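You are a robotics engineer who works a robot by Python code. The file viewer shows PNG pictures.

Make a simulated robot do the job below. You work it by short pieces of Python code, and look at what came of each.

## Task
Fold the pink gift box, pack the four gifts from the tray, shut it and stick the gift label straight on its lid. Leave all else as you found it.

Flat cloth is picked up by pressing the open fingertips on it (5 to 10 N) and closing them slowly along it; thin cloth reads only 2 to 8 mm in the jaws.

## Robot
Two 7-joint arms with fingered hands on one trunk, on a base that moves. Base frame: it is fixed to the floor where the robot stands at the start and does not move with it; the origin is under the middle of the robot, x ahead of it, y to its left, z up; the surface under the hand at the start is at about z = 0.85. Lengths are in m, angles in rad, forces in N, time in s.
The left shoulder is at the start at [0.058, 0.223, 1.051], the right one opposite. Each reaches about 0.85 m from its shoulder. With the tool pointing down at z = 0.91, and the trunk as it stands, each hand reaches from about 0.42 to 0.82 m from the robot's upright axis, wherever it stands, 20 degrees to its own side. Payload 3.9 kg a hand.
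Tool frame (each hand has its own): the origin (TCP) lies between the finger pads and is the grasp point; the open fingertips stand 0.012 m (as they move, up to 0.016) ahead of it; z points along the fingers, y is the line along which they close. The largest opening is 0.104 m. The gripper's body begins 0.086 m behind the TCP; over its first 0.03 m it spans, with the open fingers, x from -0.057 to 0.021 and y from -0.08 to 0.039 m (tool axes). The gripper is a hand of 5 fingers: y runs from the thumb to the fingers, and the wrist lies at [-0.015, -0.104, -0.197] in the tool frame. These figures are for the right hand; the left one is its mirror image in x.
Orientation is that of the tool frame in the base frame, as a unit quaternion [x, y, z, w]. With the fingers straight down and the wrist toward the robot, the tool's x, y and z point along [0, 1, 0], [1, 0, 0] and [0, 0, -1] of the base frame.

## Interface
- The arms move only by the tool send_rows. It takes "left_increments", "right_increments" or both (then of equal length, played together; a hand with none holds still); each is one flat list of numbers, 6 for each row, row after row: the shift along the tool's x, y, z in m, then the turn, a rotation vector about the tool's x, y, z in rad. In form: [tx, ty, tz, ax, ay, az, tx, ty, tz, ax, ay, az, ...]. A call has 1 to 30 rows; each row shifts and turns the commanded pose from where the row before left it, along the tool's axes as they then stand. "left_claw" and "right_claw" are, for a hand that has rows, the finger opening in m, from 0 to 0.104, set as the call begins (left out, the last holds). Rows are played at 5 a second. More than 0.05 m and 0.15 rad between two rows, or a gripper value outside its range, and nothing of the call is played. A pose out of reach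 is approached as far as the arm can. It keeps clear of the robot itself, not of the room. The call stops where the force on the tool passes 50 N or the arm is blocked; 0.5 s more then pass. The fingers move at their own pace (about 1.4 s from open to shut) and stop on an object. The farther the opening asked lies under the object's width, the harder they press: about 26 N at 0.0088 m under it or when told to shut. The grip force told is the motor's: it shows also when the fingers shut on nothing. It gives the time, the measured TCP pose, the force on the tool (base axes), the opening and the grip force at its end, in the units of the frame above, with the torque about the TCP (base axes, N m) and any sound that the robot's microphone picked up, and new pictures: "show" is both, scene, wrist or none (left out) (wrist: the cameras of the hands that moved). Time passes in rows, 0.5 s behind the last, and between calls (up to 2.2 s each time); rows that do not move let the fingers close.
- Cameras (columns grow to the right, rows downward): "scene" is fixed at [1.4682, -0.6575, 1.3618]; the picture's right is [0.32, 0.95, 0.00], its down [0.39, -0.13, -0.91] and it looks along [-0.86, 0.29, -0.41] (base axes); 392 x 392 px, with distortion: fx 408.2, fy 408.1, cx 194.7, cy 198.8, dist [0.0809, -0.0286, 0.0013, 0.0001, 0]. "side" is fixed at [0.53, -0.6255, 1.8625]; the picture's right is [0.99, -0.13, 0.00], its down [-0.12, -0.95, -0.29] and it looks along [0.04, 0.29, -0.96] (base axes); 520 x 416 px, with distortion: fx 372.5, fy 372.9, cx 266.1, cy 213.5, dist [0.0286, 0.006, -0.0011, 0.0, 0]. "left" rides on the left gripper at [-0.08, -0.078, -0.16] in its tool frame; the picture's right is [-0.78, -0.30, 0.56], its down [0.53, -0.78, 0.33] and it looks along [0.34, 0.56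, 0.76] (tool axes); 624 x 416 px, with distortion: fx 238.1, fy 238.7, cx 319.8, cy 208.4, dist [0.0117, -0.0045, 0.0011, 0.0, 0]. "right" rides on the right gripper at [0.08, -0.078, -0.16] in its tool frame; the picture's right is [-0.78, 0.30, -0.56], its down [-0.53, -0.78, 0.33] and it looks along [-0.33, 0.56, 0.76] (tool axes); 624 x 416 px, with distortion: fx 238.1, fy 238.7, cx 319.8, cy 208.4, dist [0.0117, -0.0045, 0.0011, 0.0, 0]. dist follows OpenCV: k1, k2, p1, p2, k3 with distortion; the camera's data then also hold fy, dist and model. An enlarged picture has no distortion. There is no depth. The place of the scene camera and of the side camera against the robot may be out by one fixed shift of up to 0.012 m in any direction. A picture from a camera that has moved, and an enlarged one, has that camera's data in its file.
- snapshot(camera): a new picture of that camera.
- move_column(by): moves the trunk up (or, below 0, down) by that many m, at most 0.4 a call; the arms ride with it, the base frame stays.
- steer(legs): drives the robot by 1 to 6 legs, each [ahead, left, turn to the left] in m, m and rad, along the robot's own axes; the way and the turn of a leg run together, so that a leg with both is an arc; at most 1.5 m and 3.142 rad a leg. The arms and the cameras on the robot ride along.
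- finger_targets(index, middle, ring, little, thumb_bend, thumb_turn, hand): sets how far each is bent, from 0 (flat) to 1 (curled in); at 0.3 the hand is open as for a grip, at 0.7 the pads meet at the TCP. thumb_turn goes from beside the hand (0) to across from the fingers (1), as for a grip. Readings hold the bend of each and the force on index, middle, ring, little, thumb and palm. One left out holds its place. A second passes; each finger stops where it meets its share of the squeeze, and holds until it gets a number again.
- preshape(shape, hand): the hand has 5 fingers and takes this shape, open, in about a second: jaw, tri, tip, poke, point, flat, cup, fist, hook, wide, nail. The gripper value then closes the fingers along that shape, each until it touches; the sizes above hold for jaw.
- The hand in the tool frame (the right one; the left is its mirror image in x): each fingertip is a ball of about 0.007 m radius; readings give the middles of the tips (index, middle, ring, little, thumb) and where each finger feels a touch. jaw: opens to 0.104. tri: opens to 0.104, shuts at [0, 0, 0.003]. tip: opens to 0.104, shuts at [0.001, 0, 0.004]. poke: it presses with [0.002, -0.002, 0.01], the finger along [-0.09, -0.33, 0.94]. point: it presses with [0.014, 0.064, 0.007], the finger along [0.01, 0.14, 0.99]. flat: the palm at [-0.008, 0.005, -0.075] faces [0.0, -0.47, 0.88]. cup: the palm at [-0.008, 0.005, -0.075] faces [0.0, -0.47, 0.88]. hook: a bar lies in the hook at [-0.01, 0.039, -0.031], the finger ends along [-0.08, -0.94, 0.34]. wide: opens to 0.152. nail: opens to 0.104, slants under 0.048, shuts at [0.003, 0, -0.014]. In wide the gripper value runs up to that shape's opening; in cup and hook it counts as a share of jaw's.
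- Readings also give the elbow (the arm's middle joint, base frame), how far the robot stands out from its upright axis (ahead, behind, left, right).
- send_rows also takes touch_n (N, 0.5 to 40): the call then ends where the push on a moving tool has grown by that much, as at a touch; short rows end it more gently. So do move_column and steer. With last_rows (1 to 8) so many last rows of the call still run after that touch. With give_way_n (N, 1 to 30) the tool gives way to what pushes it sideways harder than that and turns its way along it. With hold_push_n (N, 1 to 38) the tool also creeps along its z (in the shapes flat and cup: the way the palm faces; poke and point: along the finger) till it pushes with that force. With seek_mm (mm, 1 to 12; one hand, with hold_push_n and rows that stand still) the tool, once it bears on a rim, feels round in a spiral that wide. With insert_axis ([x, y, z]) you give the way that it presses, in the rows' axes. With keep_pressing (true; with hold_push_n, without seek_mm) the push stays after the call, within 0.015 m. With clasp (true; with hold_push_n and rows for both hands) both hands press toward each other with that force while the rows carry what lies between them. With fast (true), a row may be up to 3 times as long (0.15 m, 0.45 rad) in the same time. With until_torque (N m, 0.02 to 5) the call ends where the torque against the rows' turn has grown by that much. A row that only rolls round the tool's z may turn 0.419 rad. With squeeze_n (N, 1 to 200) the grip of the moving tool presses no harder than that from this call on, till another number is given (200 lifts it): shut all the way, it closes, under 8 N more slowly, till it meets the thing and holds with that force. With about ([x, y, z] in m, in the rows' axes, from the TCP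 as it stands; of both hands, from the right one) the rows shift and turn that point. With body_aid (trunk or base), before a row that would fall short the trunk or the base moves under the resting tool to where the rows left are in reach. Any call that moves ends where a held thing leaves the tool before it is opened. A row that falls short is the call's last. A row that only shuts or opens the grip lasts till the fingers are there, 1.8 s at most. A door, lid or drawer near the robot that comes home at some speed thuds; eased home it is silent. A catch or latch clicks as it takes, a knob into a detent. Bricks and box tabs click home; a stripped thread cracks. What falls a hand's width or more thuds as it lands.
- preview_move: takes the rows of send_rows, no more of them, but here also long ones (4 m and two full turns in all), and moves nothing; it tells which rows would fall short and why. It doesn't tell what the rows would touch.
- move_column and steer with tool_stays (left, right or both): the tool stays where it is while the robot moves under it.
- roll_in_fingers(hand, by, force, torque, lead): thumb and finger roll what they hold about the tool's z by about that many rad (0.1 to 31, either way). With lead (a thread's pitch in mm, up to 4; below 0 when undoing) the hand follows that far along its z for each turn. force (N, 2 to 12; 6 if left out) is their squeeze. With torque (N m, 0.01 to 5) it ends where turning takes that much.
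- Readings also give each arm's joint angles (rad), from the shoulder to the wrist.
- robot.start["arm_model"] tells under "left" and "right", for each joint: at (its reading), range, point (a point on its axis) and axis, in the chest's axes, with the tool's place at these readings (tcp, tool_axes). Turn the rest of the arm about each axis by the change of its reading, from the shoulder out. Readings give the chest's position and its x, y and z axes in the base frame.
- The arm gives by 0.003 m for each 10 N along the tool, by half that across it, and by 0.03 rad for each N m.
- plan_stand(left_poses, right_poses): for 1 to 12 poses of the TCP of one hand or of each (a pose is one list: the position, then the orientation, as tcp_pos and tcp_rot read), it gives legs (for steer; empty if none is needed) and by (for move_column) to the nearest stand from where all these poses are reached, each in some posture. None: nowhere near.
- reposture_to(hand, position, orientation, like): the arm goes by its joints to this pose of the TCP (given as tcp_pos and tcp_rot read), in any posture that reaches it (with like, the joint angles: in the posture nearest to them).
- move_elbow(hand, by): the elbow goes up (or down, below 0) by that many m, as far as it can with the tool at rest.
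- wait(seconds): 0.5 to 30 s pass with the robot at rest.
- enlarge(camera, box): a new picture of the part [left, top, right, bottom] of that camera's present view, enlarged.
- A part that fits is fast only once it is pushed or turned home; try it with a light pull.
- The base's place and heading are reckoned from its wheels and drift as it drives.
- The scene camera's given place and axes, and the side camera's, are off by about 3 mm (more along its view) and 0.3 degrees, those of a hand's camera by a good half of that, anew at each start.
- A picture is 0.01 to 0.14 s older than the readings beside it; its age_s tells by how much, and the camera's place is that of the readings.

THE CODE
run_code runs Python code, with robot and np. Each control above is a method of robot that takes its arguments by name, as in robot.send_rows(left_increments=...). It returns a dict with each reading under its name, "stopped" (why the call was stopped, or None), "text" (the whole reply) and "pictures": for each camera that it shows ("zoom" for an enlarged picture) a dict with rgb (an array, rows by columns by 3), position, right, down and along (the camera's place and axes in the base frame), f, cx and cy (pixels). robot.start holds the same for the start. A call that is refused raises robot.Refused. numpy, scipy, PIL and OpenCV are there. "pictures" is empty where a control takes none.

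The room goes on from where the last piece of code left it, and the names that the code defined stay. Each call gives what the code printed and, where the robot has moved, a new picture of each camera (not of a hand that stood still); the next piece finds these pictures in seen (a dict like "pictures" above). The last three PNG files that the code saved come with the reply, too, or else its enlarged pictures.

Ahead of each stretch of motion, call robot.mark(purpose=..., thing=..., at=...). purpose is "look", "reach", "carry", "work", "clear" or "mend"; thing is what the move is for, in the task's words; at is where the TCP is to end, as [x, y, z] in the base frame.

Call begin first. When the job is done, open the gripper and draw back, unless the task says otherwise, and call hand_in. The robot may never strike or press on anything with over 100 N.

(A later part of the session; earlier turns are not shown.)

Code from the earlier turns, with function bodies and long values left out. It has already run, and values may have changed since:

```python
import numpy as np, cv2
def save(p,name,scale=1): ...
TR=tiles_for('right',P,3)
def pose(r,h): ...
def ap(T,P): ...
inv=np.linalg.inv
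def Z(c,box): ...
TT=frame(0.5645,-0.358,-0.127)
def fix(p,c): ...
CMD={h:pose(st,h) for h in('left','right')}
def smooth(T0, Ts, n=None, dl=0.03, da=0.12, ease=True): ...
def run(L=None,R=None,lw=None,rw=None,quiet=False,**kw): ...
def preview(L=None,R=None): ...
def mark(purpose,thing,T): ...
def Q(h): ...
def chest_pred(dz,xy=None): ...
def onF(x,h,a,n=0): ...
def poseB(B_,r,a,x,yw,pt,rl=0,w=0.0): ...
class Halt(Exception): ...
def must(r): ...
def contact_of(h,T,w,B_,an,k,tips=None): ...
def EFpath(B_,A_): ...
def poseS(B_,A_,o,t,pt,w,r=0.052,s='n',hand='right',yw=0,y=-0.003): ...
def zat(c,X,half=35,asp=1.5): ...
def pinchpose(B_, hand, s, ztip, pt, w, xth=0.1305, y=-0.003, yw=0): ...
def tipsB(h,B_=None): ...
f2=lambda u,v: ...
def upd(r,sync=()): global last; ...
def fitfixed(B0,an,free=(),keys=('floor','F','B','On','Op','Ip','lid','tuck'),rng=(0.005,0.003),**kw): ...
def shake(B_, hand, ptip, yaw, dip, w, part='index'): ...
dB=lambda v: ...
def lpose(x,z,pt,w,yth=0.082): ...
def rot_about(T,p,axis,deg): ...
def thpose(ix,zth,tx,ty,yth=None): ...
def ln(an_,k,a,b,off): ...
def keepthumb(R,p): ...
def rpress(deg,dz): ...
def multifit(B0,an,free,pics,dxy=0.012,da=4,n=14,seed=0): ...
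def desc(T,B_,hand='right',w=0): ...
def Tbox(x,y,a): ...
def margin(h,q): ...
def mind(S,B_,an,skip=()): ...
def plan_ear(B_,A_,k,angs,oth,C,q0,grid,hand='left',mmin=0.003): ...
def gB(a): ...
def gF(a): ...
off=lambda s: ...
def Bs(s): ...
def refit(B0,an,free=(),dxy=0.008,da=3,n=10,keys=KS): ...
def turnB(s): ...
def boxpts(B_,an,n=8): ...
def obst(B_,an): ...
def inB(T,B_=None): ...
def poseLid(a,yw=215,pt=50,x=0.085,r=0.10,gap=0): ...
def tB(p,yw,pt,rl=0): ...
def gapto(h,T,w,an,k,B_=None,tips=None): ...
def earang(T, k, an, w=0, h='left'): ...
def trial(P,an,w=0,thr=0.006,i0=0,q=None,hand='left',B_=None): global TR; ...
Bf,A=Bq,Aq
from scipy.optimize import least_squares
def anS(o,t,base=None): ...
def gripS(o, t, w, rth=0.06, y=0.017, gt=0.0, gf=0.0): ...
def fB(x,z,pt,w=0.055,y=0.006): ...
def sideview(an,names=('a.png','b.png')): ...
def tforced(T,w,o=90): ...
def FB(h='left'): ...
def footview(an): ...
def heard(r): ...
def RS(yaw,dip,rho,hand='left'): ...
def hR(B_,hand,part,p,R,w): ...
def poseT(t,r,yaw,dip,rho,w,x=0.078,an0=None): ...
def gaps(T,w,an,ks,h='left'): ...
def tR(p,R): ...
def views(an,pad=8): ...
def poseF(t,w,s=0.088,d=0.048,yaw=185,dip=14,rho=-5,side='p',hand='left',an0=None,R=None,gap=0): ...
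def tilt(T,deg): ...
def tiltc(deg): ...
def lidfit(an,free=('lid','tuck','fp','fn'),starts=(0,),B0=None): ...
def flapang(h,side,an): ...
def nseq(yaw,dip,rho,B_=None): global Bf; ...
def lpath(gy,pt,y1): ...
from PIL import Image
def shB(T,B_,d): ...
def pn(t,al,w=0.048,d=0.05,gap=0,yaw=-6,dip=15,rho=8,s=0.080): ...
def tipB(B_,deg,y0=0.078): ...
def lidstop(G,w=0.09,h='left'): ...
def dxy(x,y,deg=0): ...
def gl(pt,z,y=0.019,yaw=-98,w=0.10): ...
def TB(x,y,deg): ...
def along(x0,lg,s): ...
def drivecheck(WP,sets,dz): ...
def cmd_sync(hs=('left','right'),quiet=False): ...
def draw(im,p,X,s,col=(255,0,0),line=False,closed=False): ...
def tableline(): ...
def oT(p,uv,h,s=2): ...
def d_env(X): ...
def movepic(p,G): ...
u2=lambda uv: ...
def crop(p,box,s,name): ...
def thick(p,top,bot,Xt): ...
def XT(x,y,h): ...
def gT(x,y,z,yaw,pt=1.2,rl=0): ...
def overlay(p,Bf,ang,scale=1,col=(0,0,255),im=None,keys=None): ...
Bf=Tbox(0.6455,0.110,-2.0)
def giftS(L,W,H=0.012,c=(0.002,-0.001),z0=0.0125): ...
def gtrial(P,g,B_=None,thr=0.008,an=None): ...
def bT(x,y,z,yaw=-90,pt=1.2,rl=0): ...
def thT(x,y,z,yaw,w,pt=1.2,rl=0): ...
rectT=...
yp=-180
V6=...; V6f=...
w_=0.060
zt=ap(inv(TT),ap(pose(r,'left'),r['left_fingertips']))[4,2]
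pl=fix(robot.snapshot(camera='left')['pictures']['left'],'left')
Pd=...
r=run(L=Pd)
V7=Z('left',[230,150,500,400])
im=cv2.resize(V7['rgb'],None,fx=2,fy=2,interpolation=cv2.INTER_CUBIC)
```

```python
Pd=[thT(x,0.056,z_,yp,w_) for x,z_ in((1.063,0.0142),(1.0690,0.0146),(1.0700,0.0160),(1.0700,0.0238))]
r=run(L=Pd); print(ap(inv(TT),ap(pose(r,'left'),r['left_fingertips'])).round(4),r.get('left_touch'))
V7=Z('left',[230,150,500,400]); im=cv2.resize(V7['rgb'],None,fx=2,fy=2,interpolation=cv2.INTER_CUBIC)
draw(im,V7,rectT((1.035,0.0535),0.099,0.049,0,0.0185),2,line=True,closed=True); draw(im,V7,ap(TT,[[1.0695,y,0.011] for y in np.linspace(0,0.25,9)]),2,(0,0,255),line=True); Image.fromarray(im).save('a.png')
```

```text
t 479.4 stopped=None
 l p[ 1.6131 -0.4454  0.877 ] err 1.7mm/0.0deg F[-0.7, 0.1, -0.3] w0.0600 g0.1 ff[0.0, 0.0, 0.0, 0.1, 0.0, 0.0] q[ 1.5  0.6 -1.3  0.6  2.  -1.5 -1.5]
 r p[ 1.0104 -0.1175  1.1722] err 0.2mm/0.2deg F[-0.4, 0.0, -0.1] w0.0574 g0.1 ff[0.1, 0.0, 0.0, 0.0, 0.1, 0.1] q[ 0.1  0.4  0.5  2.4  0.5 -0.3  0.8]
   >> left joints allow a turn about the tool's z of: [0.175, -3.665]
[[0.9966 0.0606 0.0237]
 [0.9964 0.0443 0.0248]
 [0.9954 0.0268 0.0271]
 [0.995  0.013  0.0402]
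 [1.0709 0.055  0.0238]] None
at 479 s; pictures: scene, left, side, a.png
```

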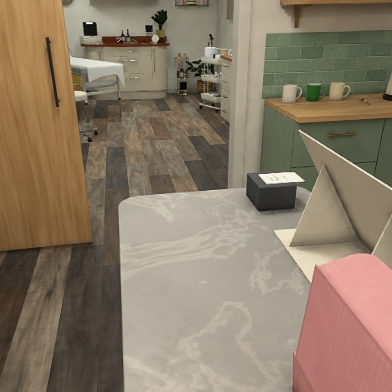

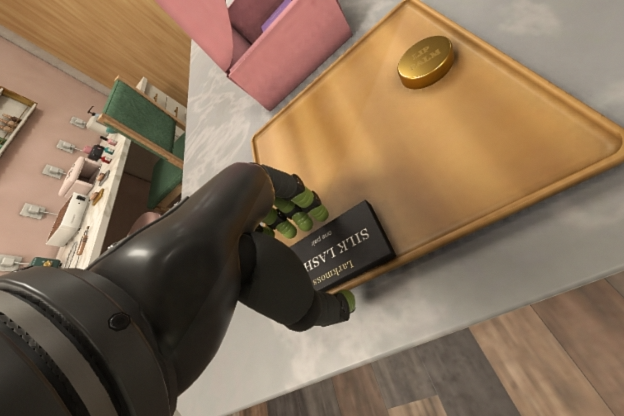

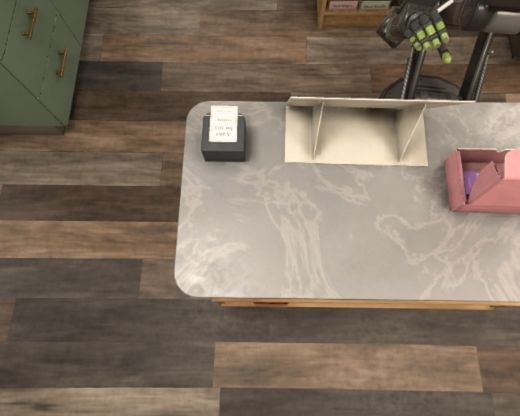

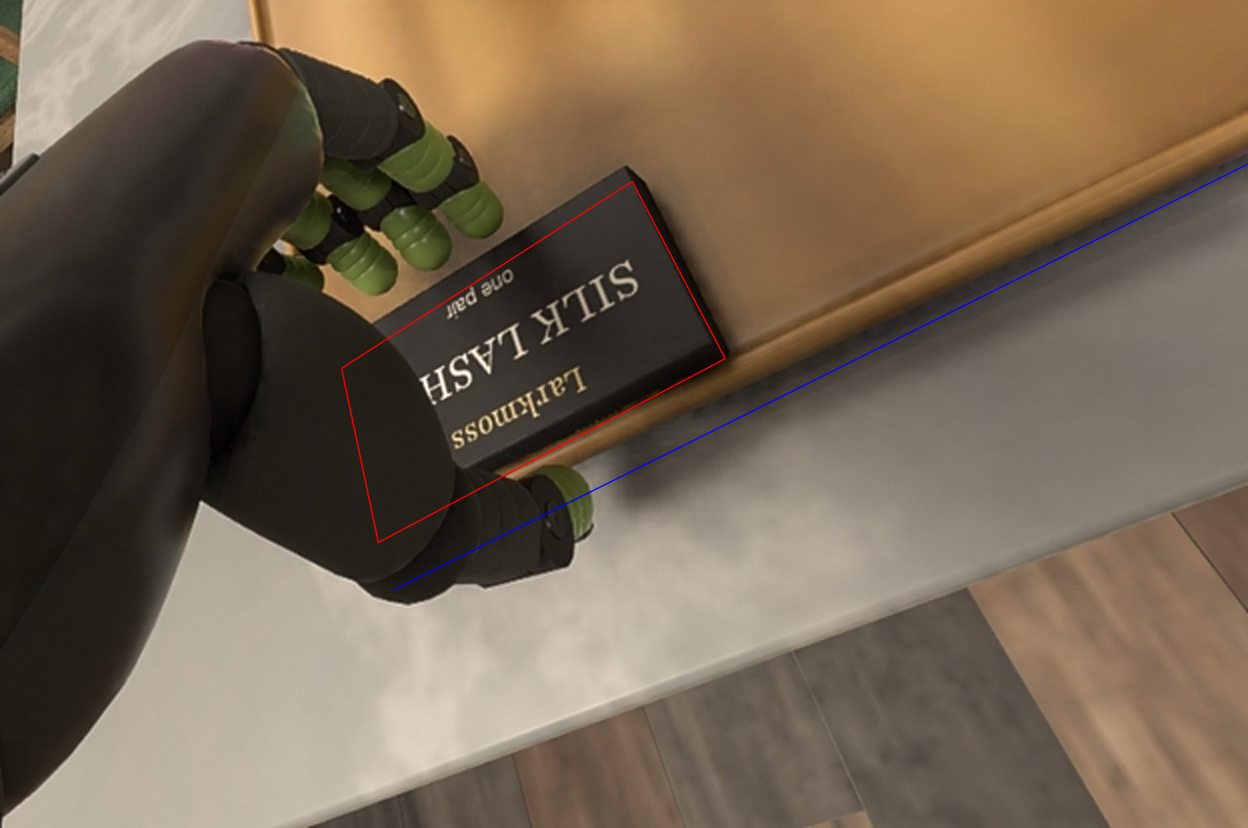

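```python
Pd=[thT(x,0.055,z_,yp,w_) for x,z_ in((1.064,0.0233),(1.056,0.0231),(1.048,0.0228),(1.0405,0.0222))]
mark('reach','black gift (silk lashes)',thT(1.043,0.055,0.0138,yp,w_))
r=run(L=Pd); print(ap(inv(TT),ap(pose(r,'left'),r['left_fingertips'])).round(4),r.get('left_touch'))
V7=Z('left',[230,150,500,400]); im=cv2.resize(V7['rgb'],None,fx=2,fy=2,interpolation=cv2.INTER_CUBIC)
draw(im,V7,rectT((1.009,0.0535),0.099,0.049,0,0.0185),2,line=True,closed=True); draw(im,V7,ap(TT,[[1.0565,y,0.011] for y in np.linspace(0,0.25,9)]),2,(0,0,255),line=True); Image.fromarray(im).save('a.png')
```

```text
t 480.6 stopped=None
 l p[ 1.5823 -0.4419  0.8765] err 1.2mm/0.1deg F[-0.2, -0.2, 0.1] w0.0603 g0.1 ff[0.0, 0.0, 0.0, 0.0, 0.1, 0.1] q[ 1.5  0.6 -1.3  0.7  2.  -1.5 -1.4]
 r p[ 1.0101 -0.1175  1.172 ] err 0.5mm/0.2deg F[-0.2, -0.5, 0.4] w0.0574 g0.1 ff[0.1, 0.0, 0.0, 0.1, 0.0, 0.1] q[ 0.1  0.4  0.5  2.4  0.5 -0.3  0.8]
   >> left joints allow a turn about the tool's z of: [0.175, -3.491]
[[0.9656 0.0604 0.0231]
 [0.9654 0.0441 0.0242]
 [0.9644 0.0266 0.0265]
 [0.964  0.0128 0.0396]
 [1.0399 0.0548 0.0234]] None
at 481 s; pictures: scene, left, side, a.png
```

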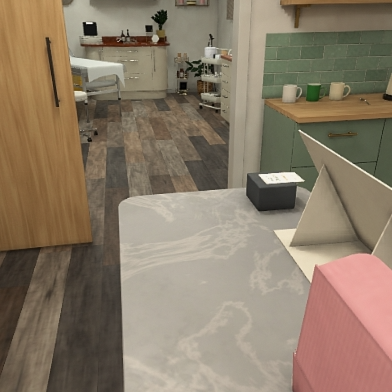

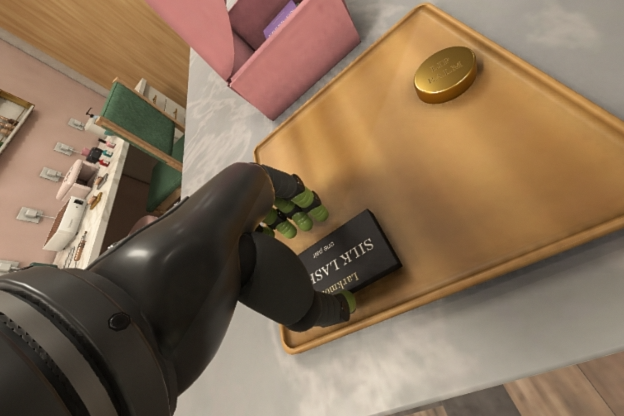

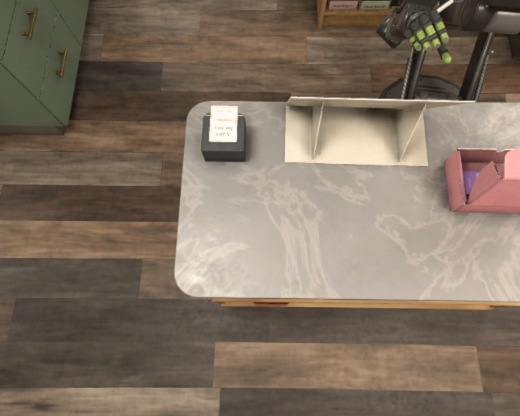

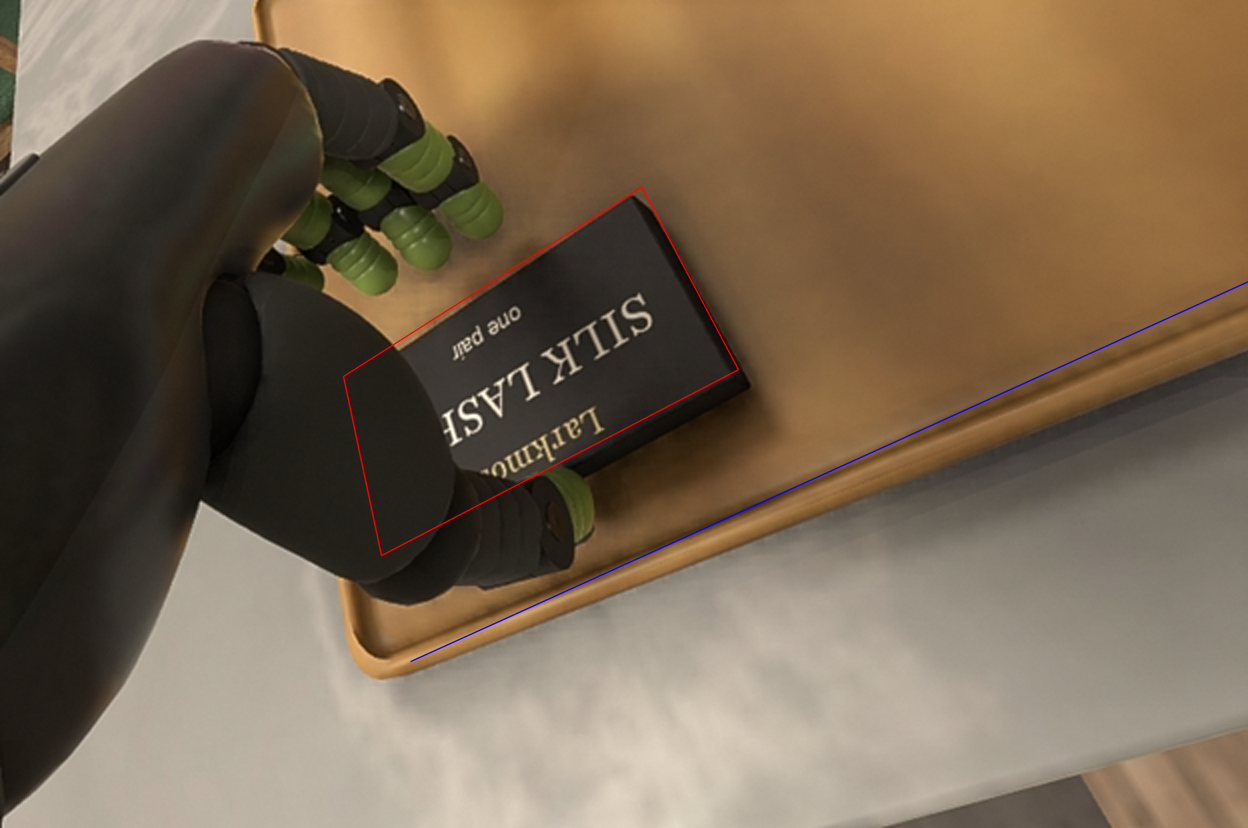

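```python
Pd=[thT(x,0.055,z_,yp,w_) for x,z_ in((1.0450,0.0205),(1.0455,0.016),(1.0455,0.0135))]
r=must(run(L=Pd)); tp=ap(inv(TT),ap(pose(r,'left'),r['left_fingertips'])); print(tp.round(4),r.get('left_touch'))
if np.linalg.norm(r['left_contact_force'])<4.5 and tp[4,2]<0.0155:
    Tg=shB(CMD['left'],TT,[0.001,0,0])
    r=must(run(L=[Tg,Tg],lw=0.030,squeeze_n=14)); print(ap(inv(TT),ap(pose(r,'left'),r['left_fingertips'])).round(4),r.get('left_touch'))
V7=Z('left',[230,150,500,400]); save(V7,'a.png',2)
```

```text
t 481.6 stopped=None
 l p[ 1.5872 -0.4419  0.8684] err 1.7mm/0.1deg F[-0.5, -0.5, 3.3] w0.0604 g0.0 ff[0.0, 0.1, 0.0, 0.0, 3.0, 0.0] q[ 1.4  0.6 -1.3  0.6  2.  -1.5 -1.5]
 r p[ 1.0101 -0.117   1.1722] err 0.5mm/0.3deg F[0.4, -0.2, 0.5] w0.0574 g0.1 ff[0.1, 0.0, 0.0, 0.1, 0.0, 0.0] q[ 0.1  0.4  0.5  2.4  0.5 -0.3  0.8]
   >> left joints allow a turn about the tool's z of: [0.175, -3.491]
[[0.9705 0.061  0.015 ]
 [0.9703 0.0447 0.0161]
 [0.9693 0.0272 0.0184]
 [0.9688 0.0134 0.0315]
 [1.0456 0.054  0.0147]] [None, None, None, None, [-0.0029, -0.0437, 0.0111]]
t 482.4 stopped=None
 l p[ 1.5889 -0.4425  0.8687] err 1.9mm/0.2deg F[1.2, 0.4, 2.3] w0.0447 g13.9 ff[3.2, 0.8, 1.7, 0.0, 8.1, 0.0] q[ 1.4  0.6 -1.3  0.6  2.  -1.5 -1.5]
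 r p[ 1.0103 -0.1171  1.1721] err 0.4mm/0.2deg F[0.3, 0.2, -0.4] w0.0574 g0.2 ff[0.0, 0.0, 0.1, 0.0, 0.0, 0.1] q[ 0.1  0.4  0.5  2.4  0.5 -0.3  0.8]
   >> left joints allow a turn about the tool's z of: [0.175, -3.491]
[[0.9817 0.061  0.0145]
 [0.9817 0.0441 0.0155]
 [0.9824 0.0262 0.0185]
 [0.9833 0.0132 0.0314]
 [1.0416 0.0545 0.0146]] [[-0.0056, 0.0217, 0.0038], [0.0112, 0.0222, 0.0031], [0.028, 0.0213, 0.0017], None, [-0.0016, -0.0303, 0.0056]]
at 482 s; pictures: scene, left, side, a.png
```

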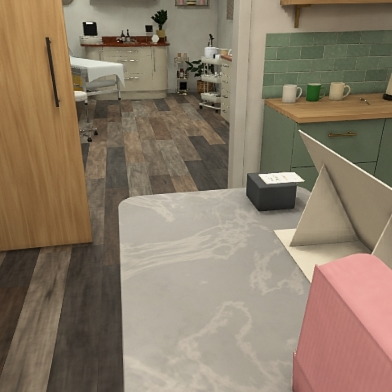

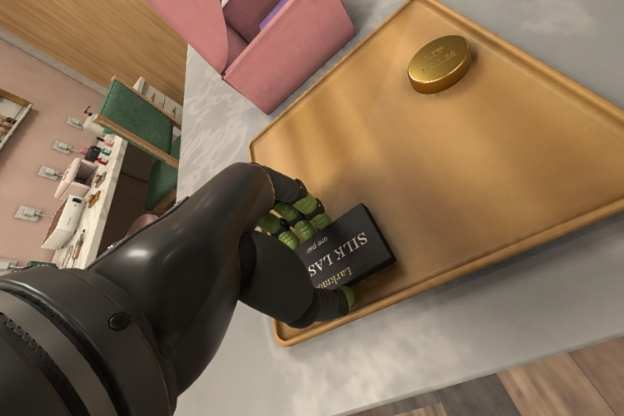

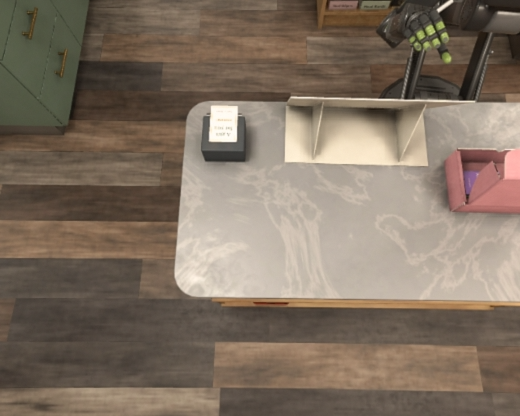

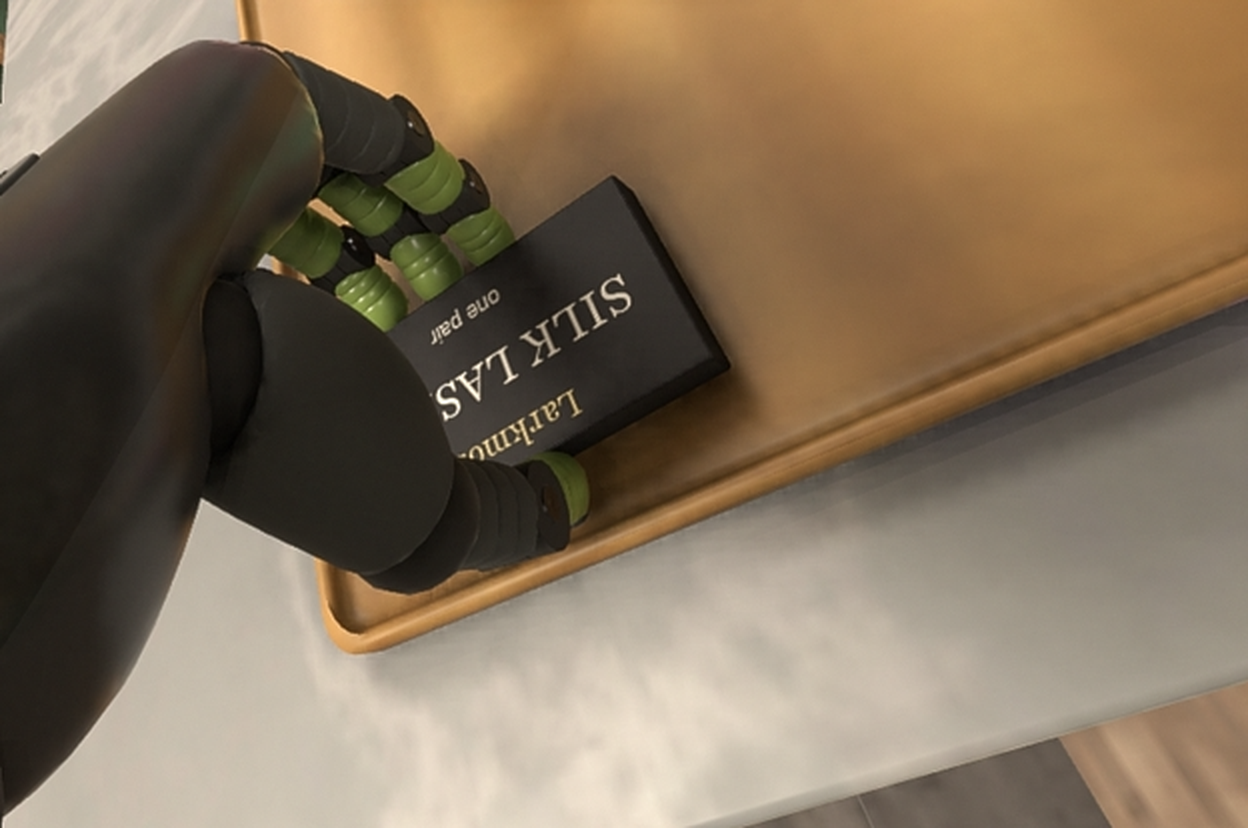

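```python
cmd_sync(('left',),quiet=True); T0=CMD['left']
K=[shB(T0,TT,[-0.003,0.002,0.026]),gT(0.93,0.135,0.088,-155,3),bT(0.13,0.085,0.113,-115,7),bT(0.025,0.055,0.112,-97,8),bT(-0.027,0.014,0.100,-91,5),bT(-0.034,0.002,0.070),bT(-0.034,0.002,0.050)]
P=smooth(T0,K,n=25)+[bT(-0.034,0.002,0.0452),bT(-0.034,0.002,0.0438)]
q=trial(P,A,w=0.046,thr=0.008,i0=2); gtrial(P[2:],giftS(0.10,0.05,0.015,(0.002,-0.003),0.013)); rp=preview(L=P)
if 'every row' in rp['text'] and not TR:
    mark('carry','black gift (silk lashes)',P[-1])
    r=run(L=P); print(r.get('left_touch'),ap(inv(TT),r['left_elbow']).round(3))
    pl=fix(robot.snapshot(camera='left')['pictures']['left'],'left'); Image.fromarray(overlay(pl,Bf,A,2)).save('a.png')
```

```text
q4max 2.00 []
[]
every row is in reach
t 489.1 stopped=None
 l p[ 1.1993 -0.3375  0.8934] err 0.6mm/0.1deg F[0.2, 0.2, 0.5] w0.0421 g13.8 ff[7.7, 3.7, 2.0, 0.0, 13.5, 0.1] q[ 1.6 -0.1 -1.6  1.   0.8 -1.4  1.3]
 r p[ 1.0091 -0.1172  1.1718] err 1.4mm/0.2deg F[0.1, 0.5, -0.4] w0.0574 g0.0 ff[0.0, 0.1, 0.1, 0.0, 0.0, 0.1] q[ 0.1  0.4  0.5  2.4  0.5 -0.3  0.8]
   >> left joints allow a turn about the tool's z of: [1.571, -0.524]
[[-0.007, 0.0233, 0.0041], [0.01, 0.022, 0.0037], [0.0268, 0.0208, 0.0015], None, [0.0001, -0.0273, 0.003]] [0.918 0.328 0.251]
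at 489 s; pictures: scene, left, side, a.png
```

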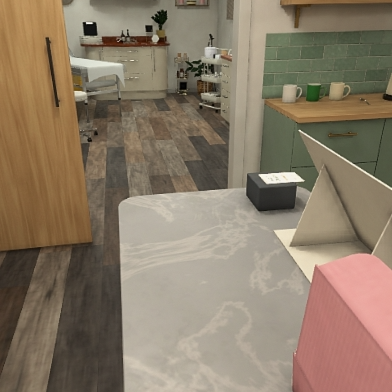

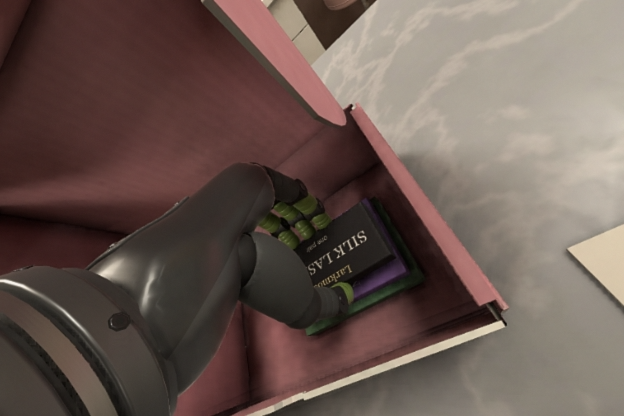

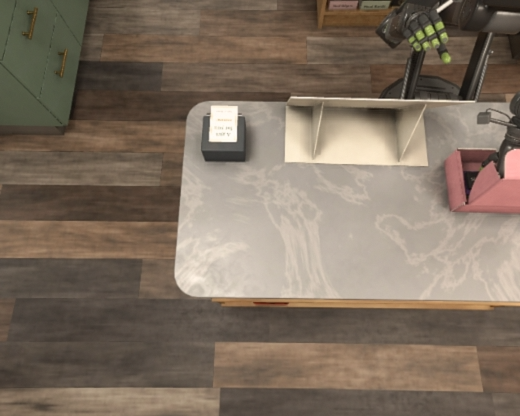

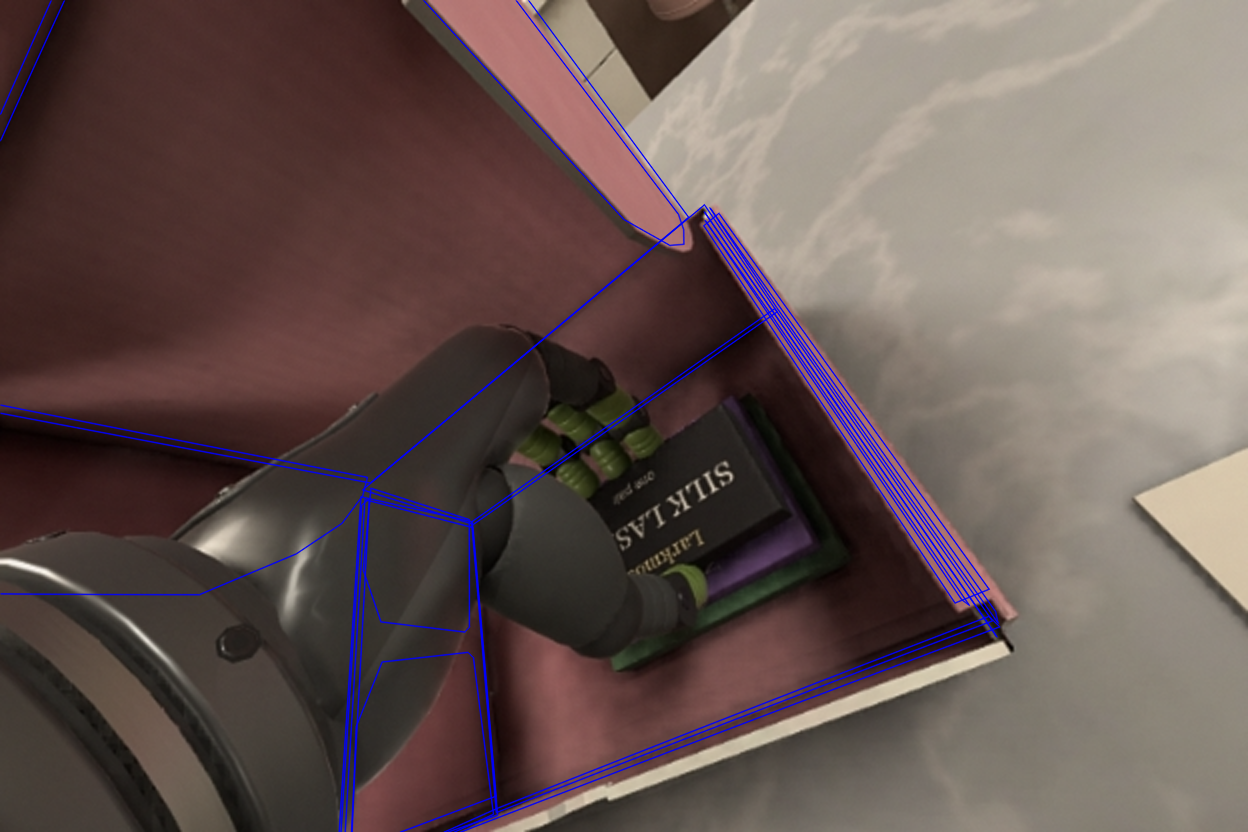

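```python
for x_,y_,yw,rl in ((0.052,0.005,-90,0),(0.05,0.02,-90,0),(0.05,0.02,-75,0),(0.05,0.02,-110,0),(0.052,0.015,-90,-8)):
    print(x_,y_,yw,rl,gaps(bT(x_,y_,0.016,yw,1.2,rl),0.056,A,('F','Ip','fp','lid')),gaps(bT(x_,y_+0.004,0.06,yw,1.2,rl),0.056,A,('F','Ip','fp')))
cmd_sync(('left',),quiet=True); T0=CMD['left']
ct=(0.9145,0.209); Kpre=gT(*ct,0.040,-168)
K=[bT(-0.034,0.002,0.066),bT(-0.024,0.016,0.100,-91,5),bT(0.025,0.056,0.110,-100,8),bT(0.13,0.088,0.110,-122,7),gT(0.885,0.208,0.078,-158,3),Kpre]
P=[T0]+smooth(T0,K,n=20)
q=trial(P,A,w=0.06,thr=0.008,i0=2); print(q.round(2)); rp=preview(L=P)
if 'every row' in rp['text'] and not TR:
    mark('reach','gold gift (lip balm tin)',gT(*ct,0.017,-168))
    r=run(L=P,lw=0.060); print(ap(inv(TT),r['left_elbow']).round(3))
    V8f=fix(robot.snapshot(camera='left')['pictures']['left'],'left')
    V8=Z('left',[250,180,430,340]); im=cv2.resize(V8['rgb'],None,fx=2,fy=2,interpolation=cv2.INTER_CUBIC)
    t=np.linspace(0,2*np.pi,40); draw(im,V8,ap(TT,np.c_[ct[0]+0.0223*np.cos(t),ct[1]+0.0223*np.sin(t),0*t+0.0175]),2,line=True); Image.fromarray(im).save('a.png')
```

```text
0.052 0.005 -90 0 {'F': 'thumbTip 29', 'Ip': 'little 6', 'fp': 'palm 11', 'lid': 'ring 35'} {'F': 'thumbTip 28', 'Ip': 'littleTip 10', 'fp': 'palm 1'}
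0.05 0.02 -90 0 {'F': 'thumbTip 14', 'Ip': 'little 8', 'fp': 'palm 23', 'lid': 'ring 49'} {'F': 'thumbTip 13', 'Ip': 'littleTip 12', 'fp': 'little 10'}
0.05 0.02 -75 0 {'F': 'thumbTip 15', 'Ip': 'little 0', 'fp': 'palm 29', 'lid': 'middle 53'} {'F': 'thumbTip 14', 'Ip': 'littleTip 4', 'fp': 'little 16'}
0.05 0.02 -110 0 {'F': 'thumb 15', 'Ip': 'palm 19', 'fp': 'palm 19', 'lid': 'ring 43'} {'F': 'thumbTip 14', 'Ip': 'littleTip 27', 'fp': 'palm 11'}
0.052 0.015 -90 -8 {'F': 'thumbTip 19', 'Ip': 'little -4', 'fp': 'palm 17', 'lid': 'middle 46'} {'F': 'thumbTip 18', 'Ip': 'little 6', 'fp': 'palm 0'}
q4max 1.99 []
[ 1.39  1.   -1.37  1.8   1.76 -1.   -0.54]
every row is in reach
t 494.7 stopped=None
 l p[ 1.5122 -0.2755  0.8894] err 1.1mm/0.2deg F[0.0, 0.5, 0.6] w0.0608 g0.1 ff[0.0, 0.1, 0.1, 0.1, 0.0, 0.0] q[ 1.5  1.  -1.5  1.8  1.8 -0.9 -0.6]
 r p[ 1.0102 -0.1166  1.1733] err 1.2mm/0.3deg F[-0.5, -0.5, 0.0] w0.0574 g0.0 ff[0.1, 0.0, 0.0, 0.1, 0.1, 0.0] q[ 0.1  0.4  0.5  2.4  0.5 -0.3  0.8]
   >> left joints allow a turn about the tool's z of: [2.618, -2.967]
[1.251 0.418 0.249]
at 495 s; pictures: scene, left, side, a.png
```

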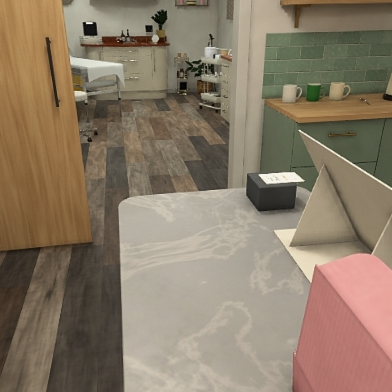

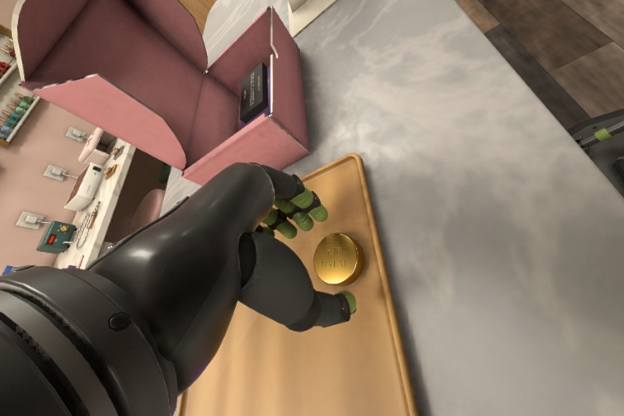

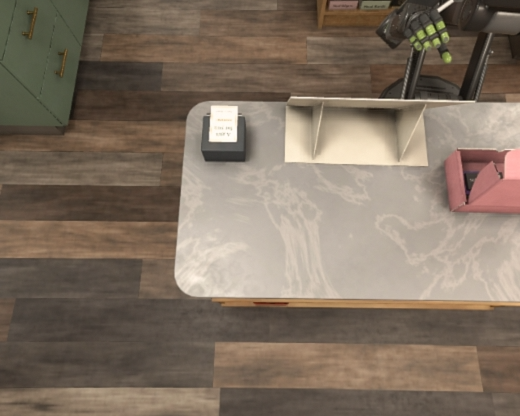

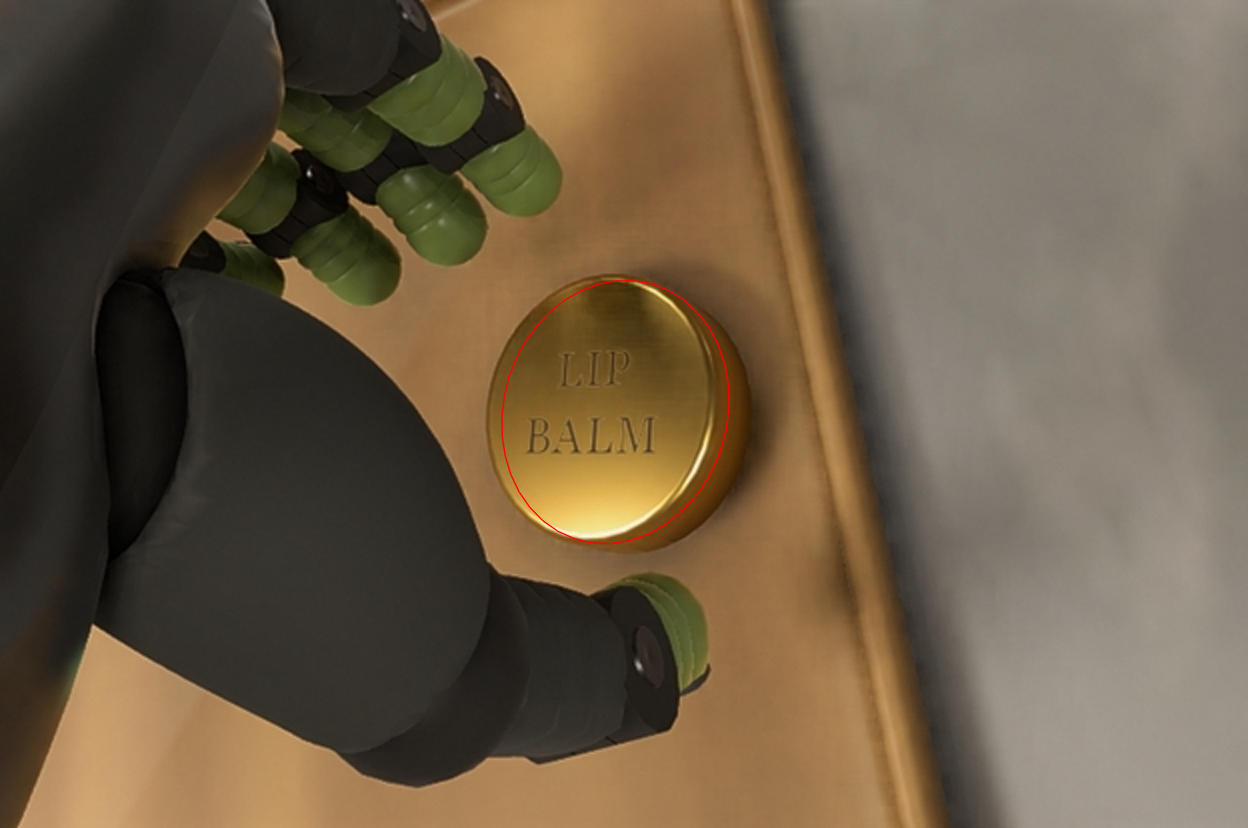

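```python
Pt=oT(V8,[(487,410),(510,335),(560,287),(612,275),(680,305),(718,390),(700,470),(640,530),(585,543),(515,500)],0.0175); s=least_squares(lambda x:np.linalg.norm(Pt-x[:2],axis=1)-x[2],[0.92,0.2,0.022]); ct=s.x[:2]; print(s.x.round(4))
V8b=Z('left',[0,0,330,220])
Pd=[gT(*ct,z_,-168) for z_ in (0.032,0.024,0.0195,0.0178)]
r=must(run(L=Pd)); tp=ap(inv(TT),ap(pose(r,'left'),r['left_fingertips'])); print(tp.round(4),r.get('left_touch'))
if np.linalg.norm(r['left_contact_force'])<4.5 and tp[4,2]<0.0155:
    Tg=CMD['left']
    r=must(run(L=[Tg,Tg],lw=0.026,squeeze_n=12)); print(ap(inv(TT),ap(pose(r,'left'),r['left_fingertips'])).round(4),r.get('left_touch'))
V9=Z('left',[250,180,430,340]); save(V9,'a.png',2); Image.fromarray(overlay(V8b,Bf,A,2)).save('b.png')
```

```text
[0.913  0.2066 0.0228]
t 496.4 stopped=None
 l p[ 1.5116 -0.2766  0.8684] err 1.9mm/0.2deg F[0.1, 1.4, 2.0] w0.0612 g0.0 ff[0.0, 0.0, 0.0, 0.1, 1.6, 0.0] q[ 1.4  1.  -1.5  1.8  1.8 -0.9 -0.6]
 r p[ 1.0103 -0.1165  1.1733] err 1.3mm/0.3deg F[-0.1, -0.4, 0.0] w0.0574 g0.0 ff[0.0, 0.1, 0.0, 0.1, 0.1, 0.0] q[ 0.1  0.4  0.5  2.4  0.5 -0.3  0.8]
   >> left joints allow a turn about the tool's z of: [2.618, -3.142]
[[0.8751 0.2087 0.0144]
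 [0.8789 0.1911 0.0151]
 [0.8821 0.1766 0.0185]
 [0.8833 0.1593 0.0308]
 [0.9511 0.2183 0.0145]] [None, None, None, None, [-0.0042, -0.0428, 0.0116]]
t 497.9 stopped=None
 l p[ 1.5105 -0.2776  0.8696] err 2.0mm/0.2deg F[0.3, -0.1, 2.0] w0.0343 g12.0 ff[6.7, 3.9, 0.1, 0.0, 11.9, 0.0] q[ 1.5  1.  -1.5  1.8  1.8 -0.9 -0.6]
 r p[ 1.0101 -0.1164  1.1733] err 1.3mm/0.3deg F[-0.4, -0.3, -1.9] w0.0574 g0.0 ff[0.0, 0.1, 0.0, 0.1, 0.0, 0.1] q[ 0.1  0.4  0.5  2.4  0.5 -0.3  0.8]
   >> left joints allow a turn about the tool's z of: [2.618, -3.142]
[[0.8878 0.2109 0.0159]
 [0.8909 0.1928 0.0154]
 [0.9012 0.1792 0.0194]
 [0.9029 0.1642 0.0328]
 [0.9405 0.2158 0.016 ]] [[-0.0048, 0.0186, 0.0058], [0.0093, 0.0189, 0.0047], None, None, [-0.0003, -0.0243, 0.0044]]
at 498 s; pictures: scene, left, side, a.png, b.png
```

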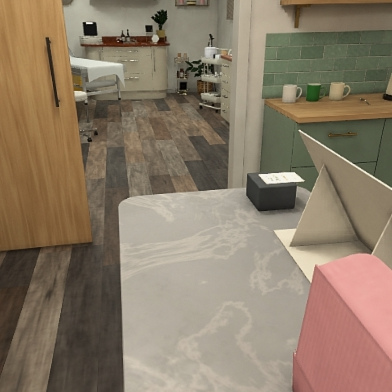

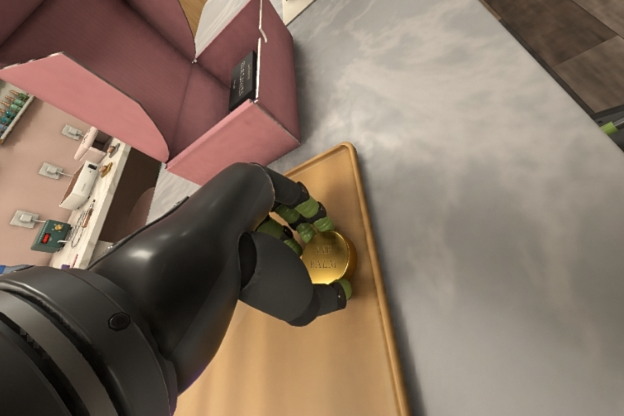

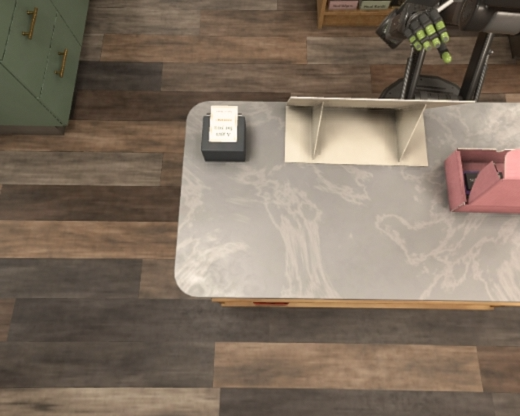

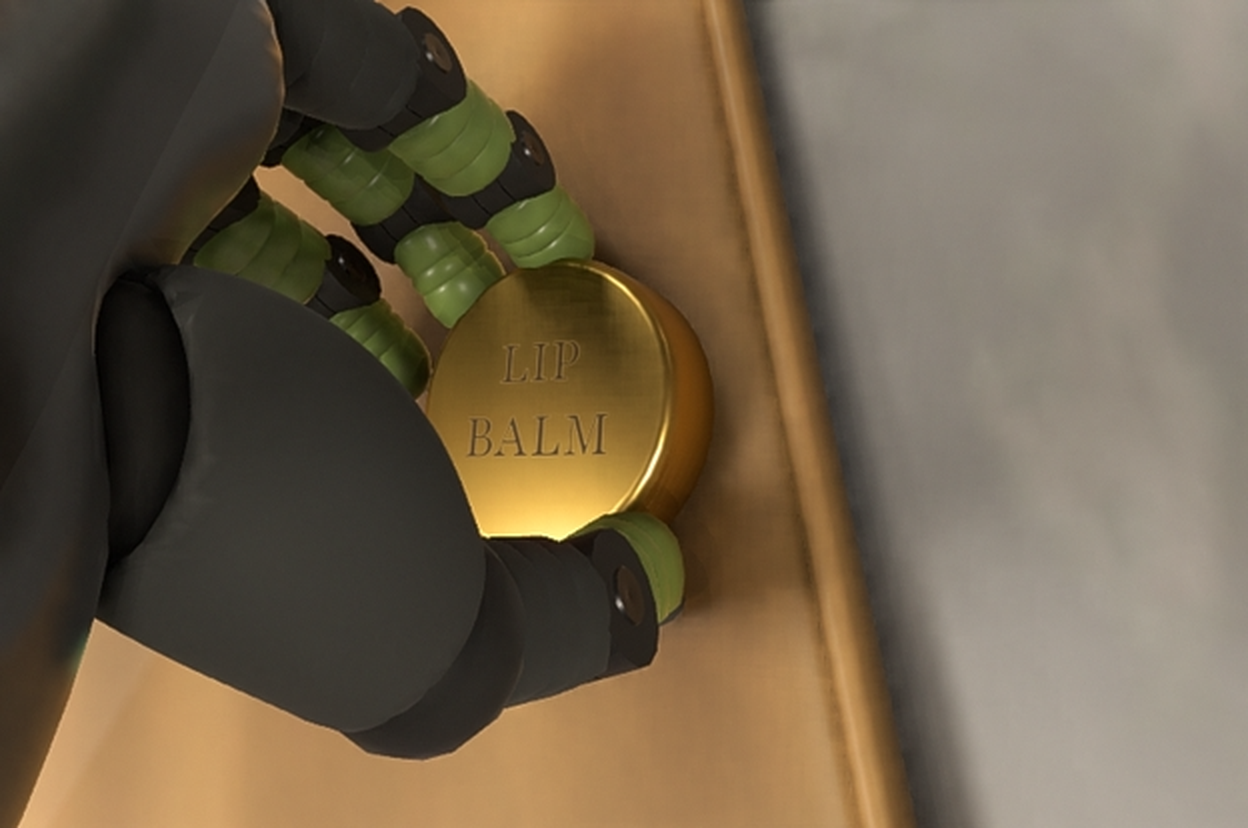

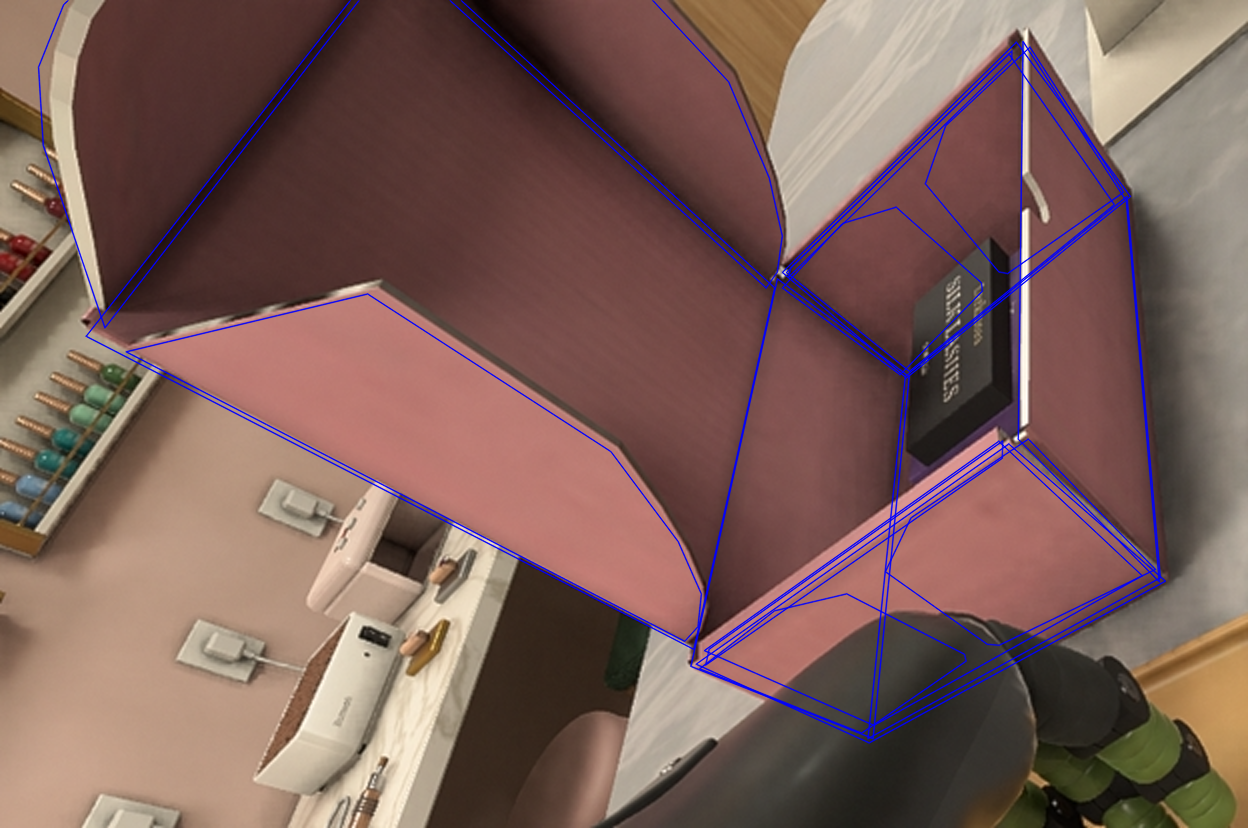

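```python
cmd_sync(('left',),quiet=True); T0=CMD['left']
K=[shB(T0,TT,[-0.002,0.0,0.028]),gT(0.865,0.205,0.092,-150,4),bT(0.14,0.078,0.110,-126,6),bT(0.072,0.045,0.106,-114,5),bT(0.054,0.024,0.080,-110,2),bT(0.054,0.018,0.045,-110),bT(0.054,0.017,0.024,-110)]
P=smooth(T0,K,n=20)+[bT(0.054,0.017,0.0195,-110),bT(0.054,0.017,0.0180,-110)]
gs=np.array([[0.002+0.023*np.cos(a),-0.003+0.023*np.sin(a),z_,0] for a in np.linspace(0,6.28,12) for z_ in (0.0146,0)])
q=trial(P,A,w=0.038,thr=0.008,i0=2); gtrial(P[2:],gs); rp=preview(L=P)
if 'every row' in rp['text'] and not [t for t in TR if t[0]<19]:
    mark('carry','gold gift (lip balm tin)',P[-1])
    r=run(L=P); print(r.get('left_touch'),ap(inv(TT),r['left_elbow']).round(3))
    pl=fix(robot.snapshot(camera='left')['pictures']['left'],'left'); Image.fromarray(overlay(pl,Bf,A,2)).save('a.png')
```

```text
q4max 1.96 [(13, ['little-fp 8'], 0), (15, ['palm-fp 7'], 0), (16, ['palm-fp 6'], 0), (17, ['palm-fp 6'], 0), (18, ['palm-fp 8'], 0), (20, ['thumbTip-floor 6'], 0), (21, ['thumbTip-table 7', 'thumbTip-floor 4'], 0)]
[(17, ['gift-floor 6']), (18, ['gift-table 4', 'gift-floor 1']), (19, ['gift-table 3', 'gift-floor -0'])]
every row is in reach
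at 498 s; pictures: scene, side
```

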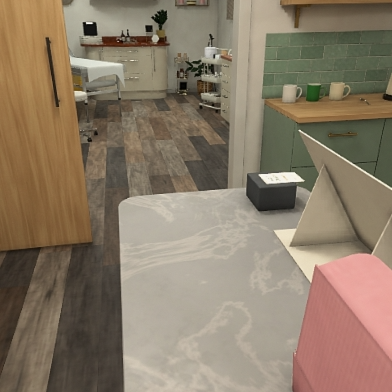

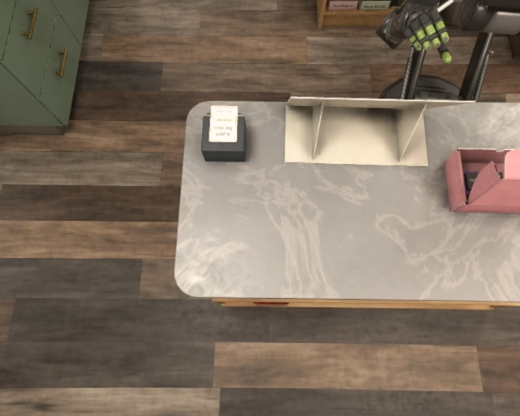

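```python
K=[shB(T0,TT,[-0.002,0.0,0.028]),gT(0.865,0.208,0.092,-150,4),bT(0.14,0.086,0.110,-126,7),bT(0.070,0.054,0.106,-114,7),bT(0.051,0.030,0.080,-110,5),bT(0.051,0.025,0.045,-110,2.5),bT(0.051,0.024,0.024,-110)]
P=smooth(T0,K,n=20)+[bT(0.051,0.024,0.0195,-110),bT(0.051,0.024,0.0180,-110)]
q=trial(P,A,w=0.038,thr=0.011,i0=2); gtrial(P[2:],gs); rp=preview(L=P); print(gaps(P[-1],0.054,A,('F','fp','Ip')))
if 'every row' in rp['text'] and not [t for t in TR if t[0]<19]:
    mark('carry','gold gift (lip balm tin)',P[-1])
    r=run(L=P); print(r.get('left_touch'),ap(inv(TT),r['left_elbow']).round(3))
    pl=fix(robot.snapshot(camera='left')['pictures']['left'],'left'); Image.fromarray(overlay(pl,Bf,A,2)).save('a.png')
```

```text
q4max 1.99 [(19, ['thumbTip-floor 10'], 0), (20, ['thumbTip-table 9', 'thumbTip-floor 6'], 0), (21, ['thumbTip-table 7', 'thumbTip-floor 4'], 0)]
[(17, ['gift-floor 6']), (18, ['gift-table 4', 'gift-floor 1']), (19, ['gift-table 3', 'gift-floor -0'])]
every row is in reach
{'F': 'thumb 11', 'fp': 'palm 20', 'Ip': 'palm 20'}
t 503.4 stopped=None
 l p[ 1.2863 -0.3281  0.8684] err 0.6mm/0.1deg F[-0.4, -0.1, -0.2] w0.0343 g12.3 ff[7.3, 4.8, 0.1, 0.0, 11.3, 0.1] q[ 1.5  0.3 -1.6  1.5  0.9 -1.1  1.1]
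 r p[ 1.0099 -0.117   1.1716] err 1.0mm/0.3deg F[-0.3, -0.5, 0.5] w0.0574 g0.0 ff[0.0, 0.0, 0.0, 0.0, 0.0, 0.0] q[ 0.1  0.4  0.5  2.4  0.5 -0.3  0.8]
   >> left joints allow a turn about the tool's z of: [1.745, -1.745]
[[-0.004, 0.0189, 0.0041], [0.0088, 0.0189, 0.0046], None, None, [-0.0005, -0.0243, 0.0038]] [1.043 0.313 0.24 ]
at 503 s; pictures: scene, left, side, a.png
```

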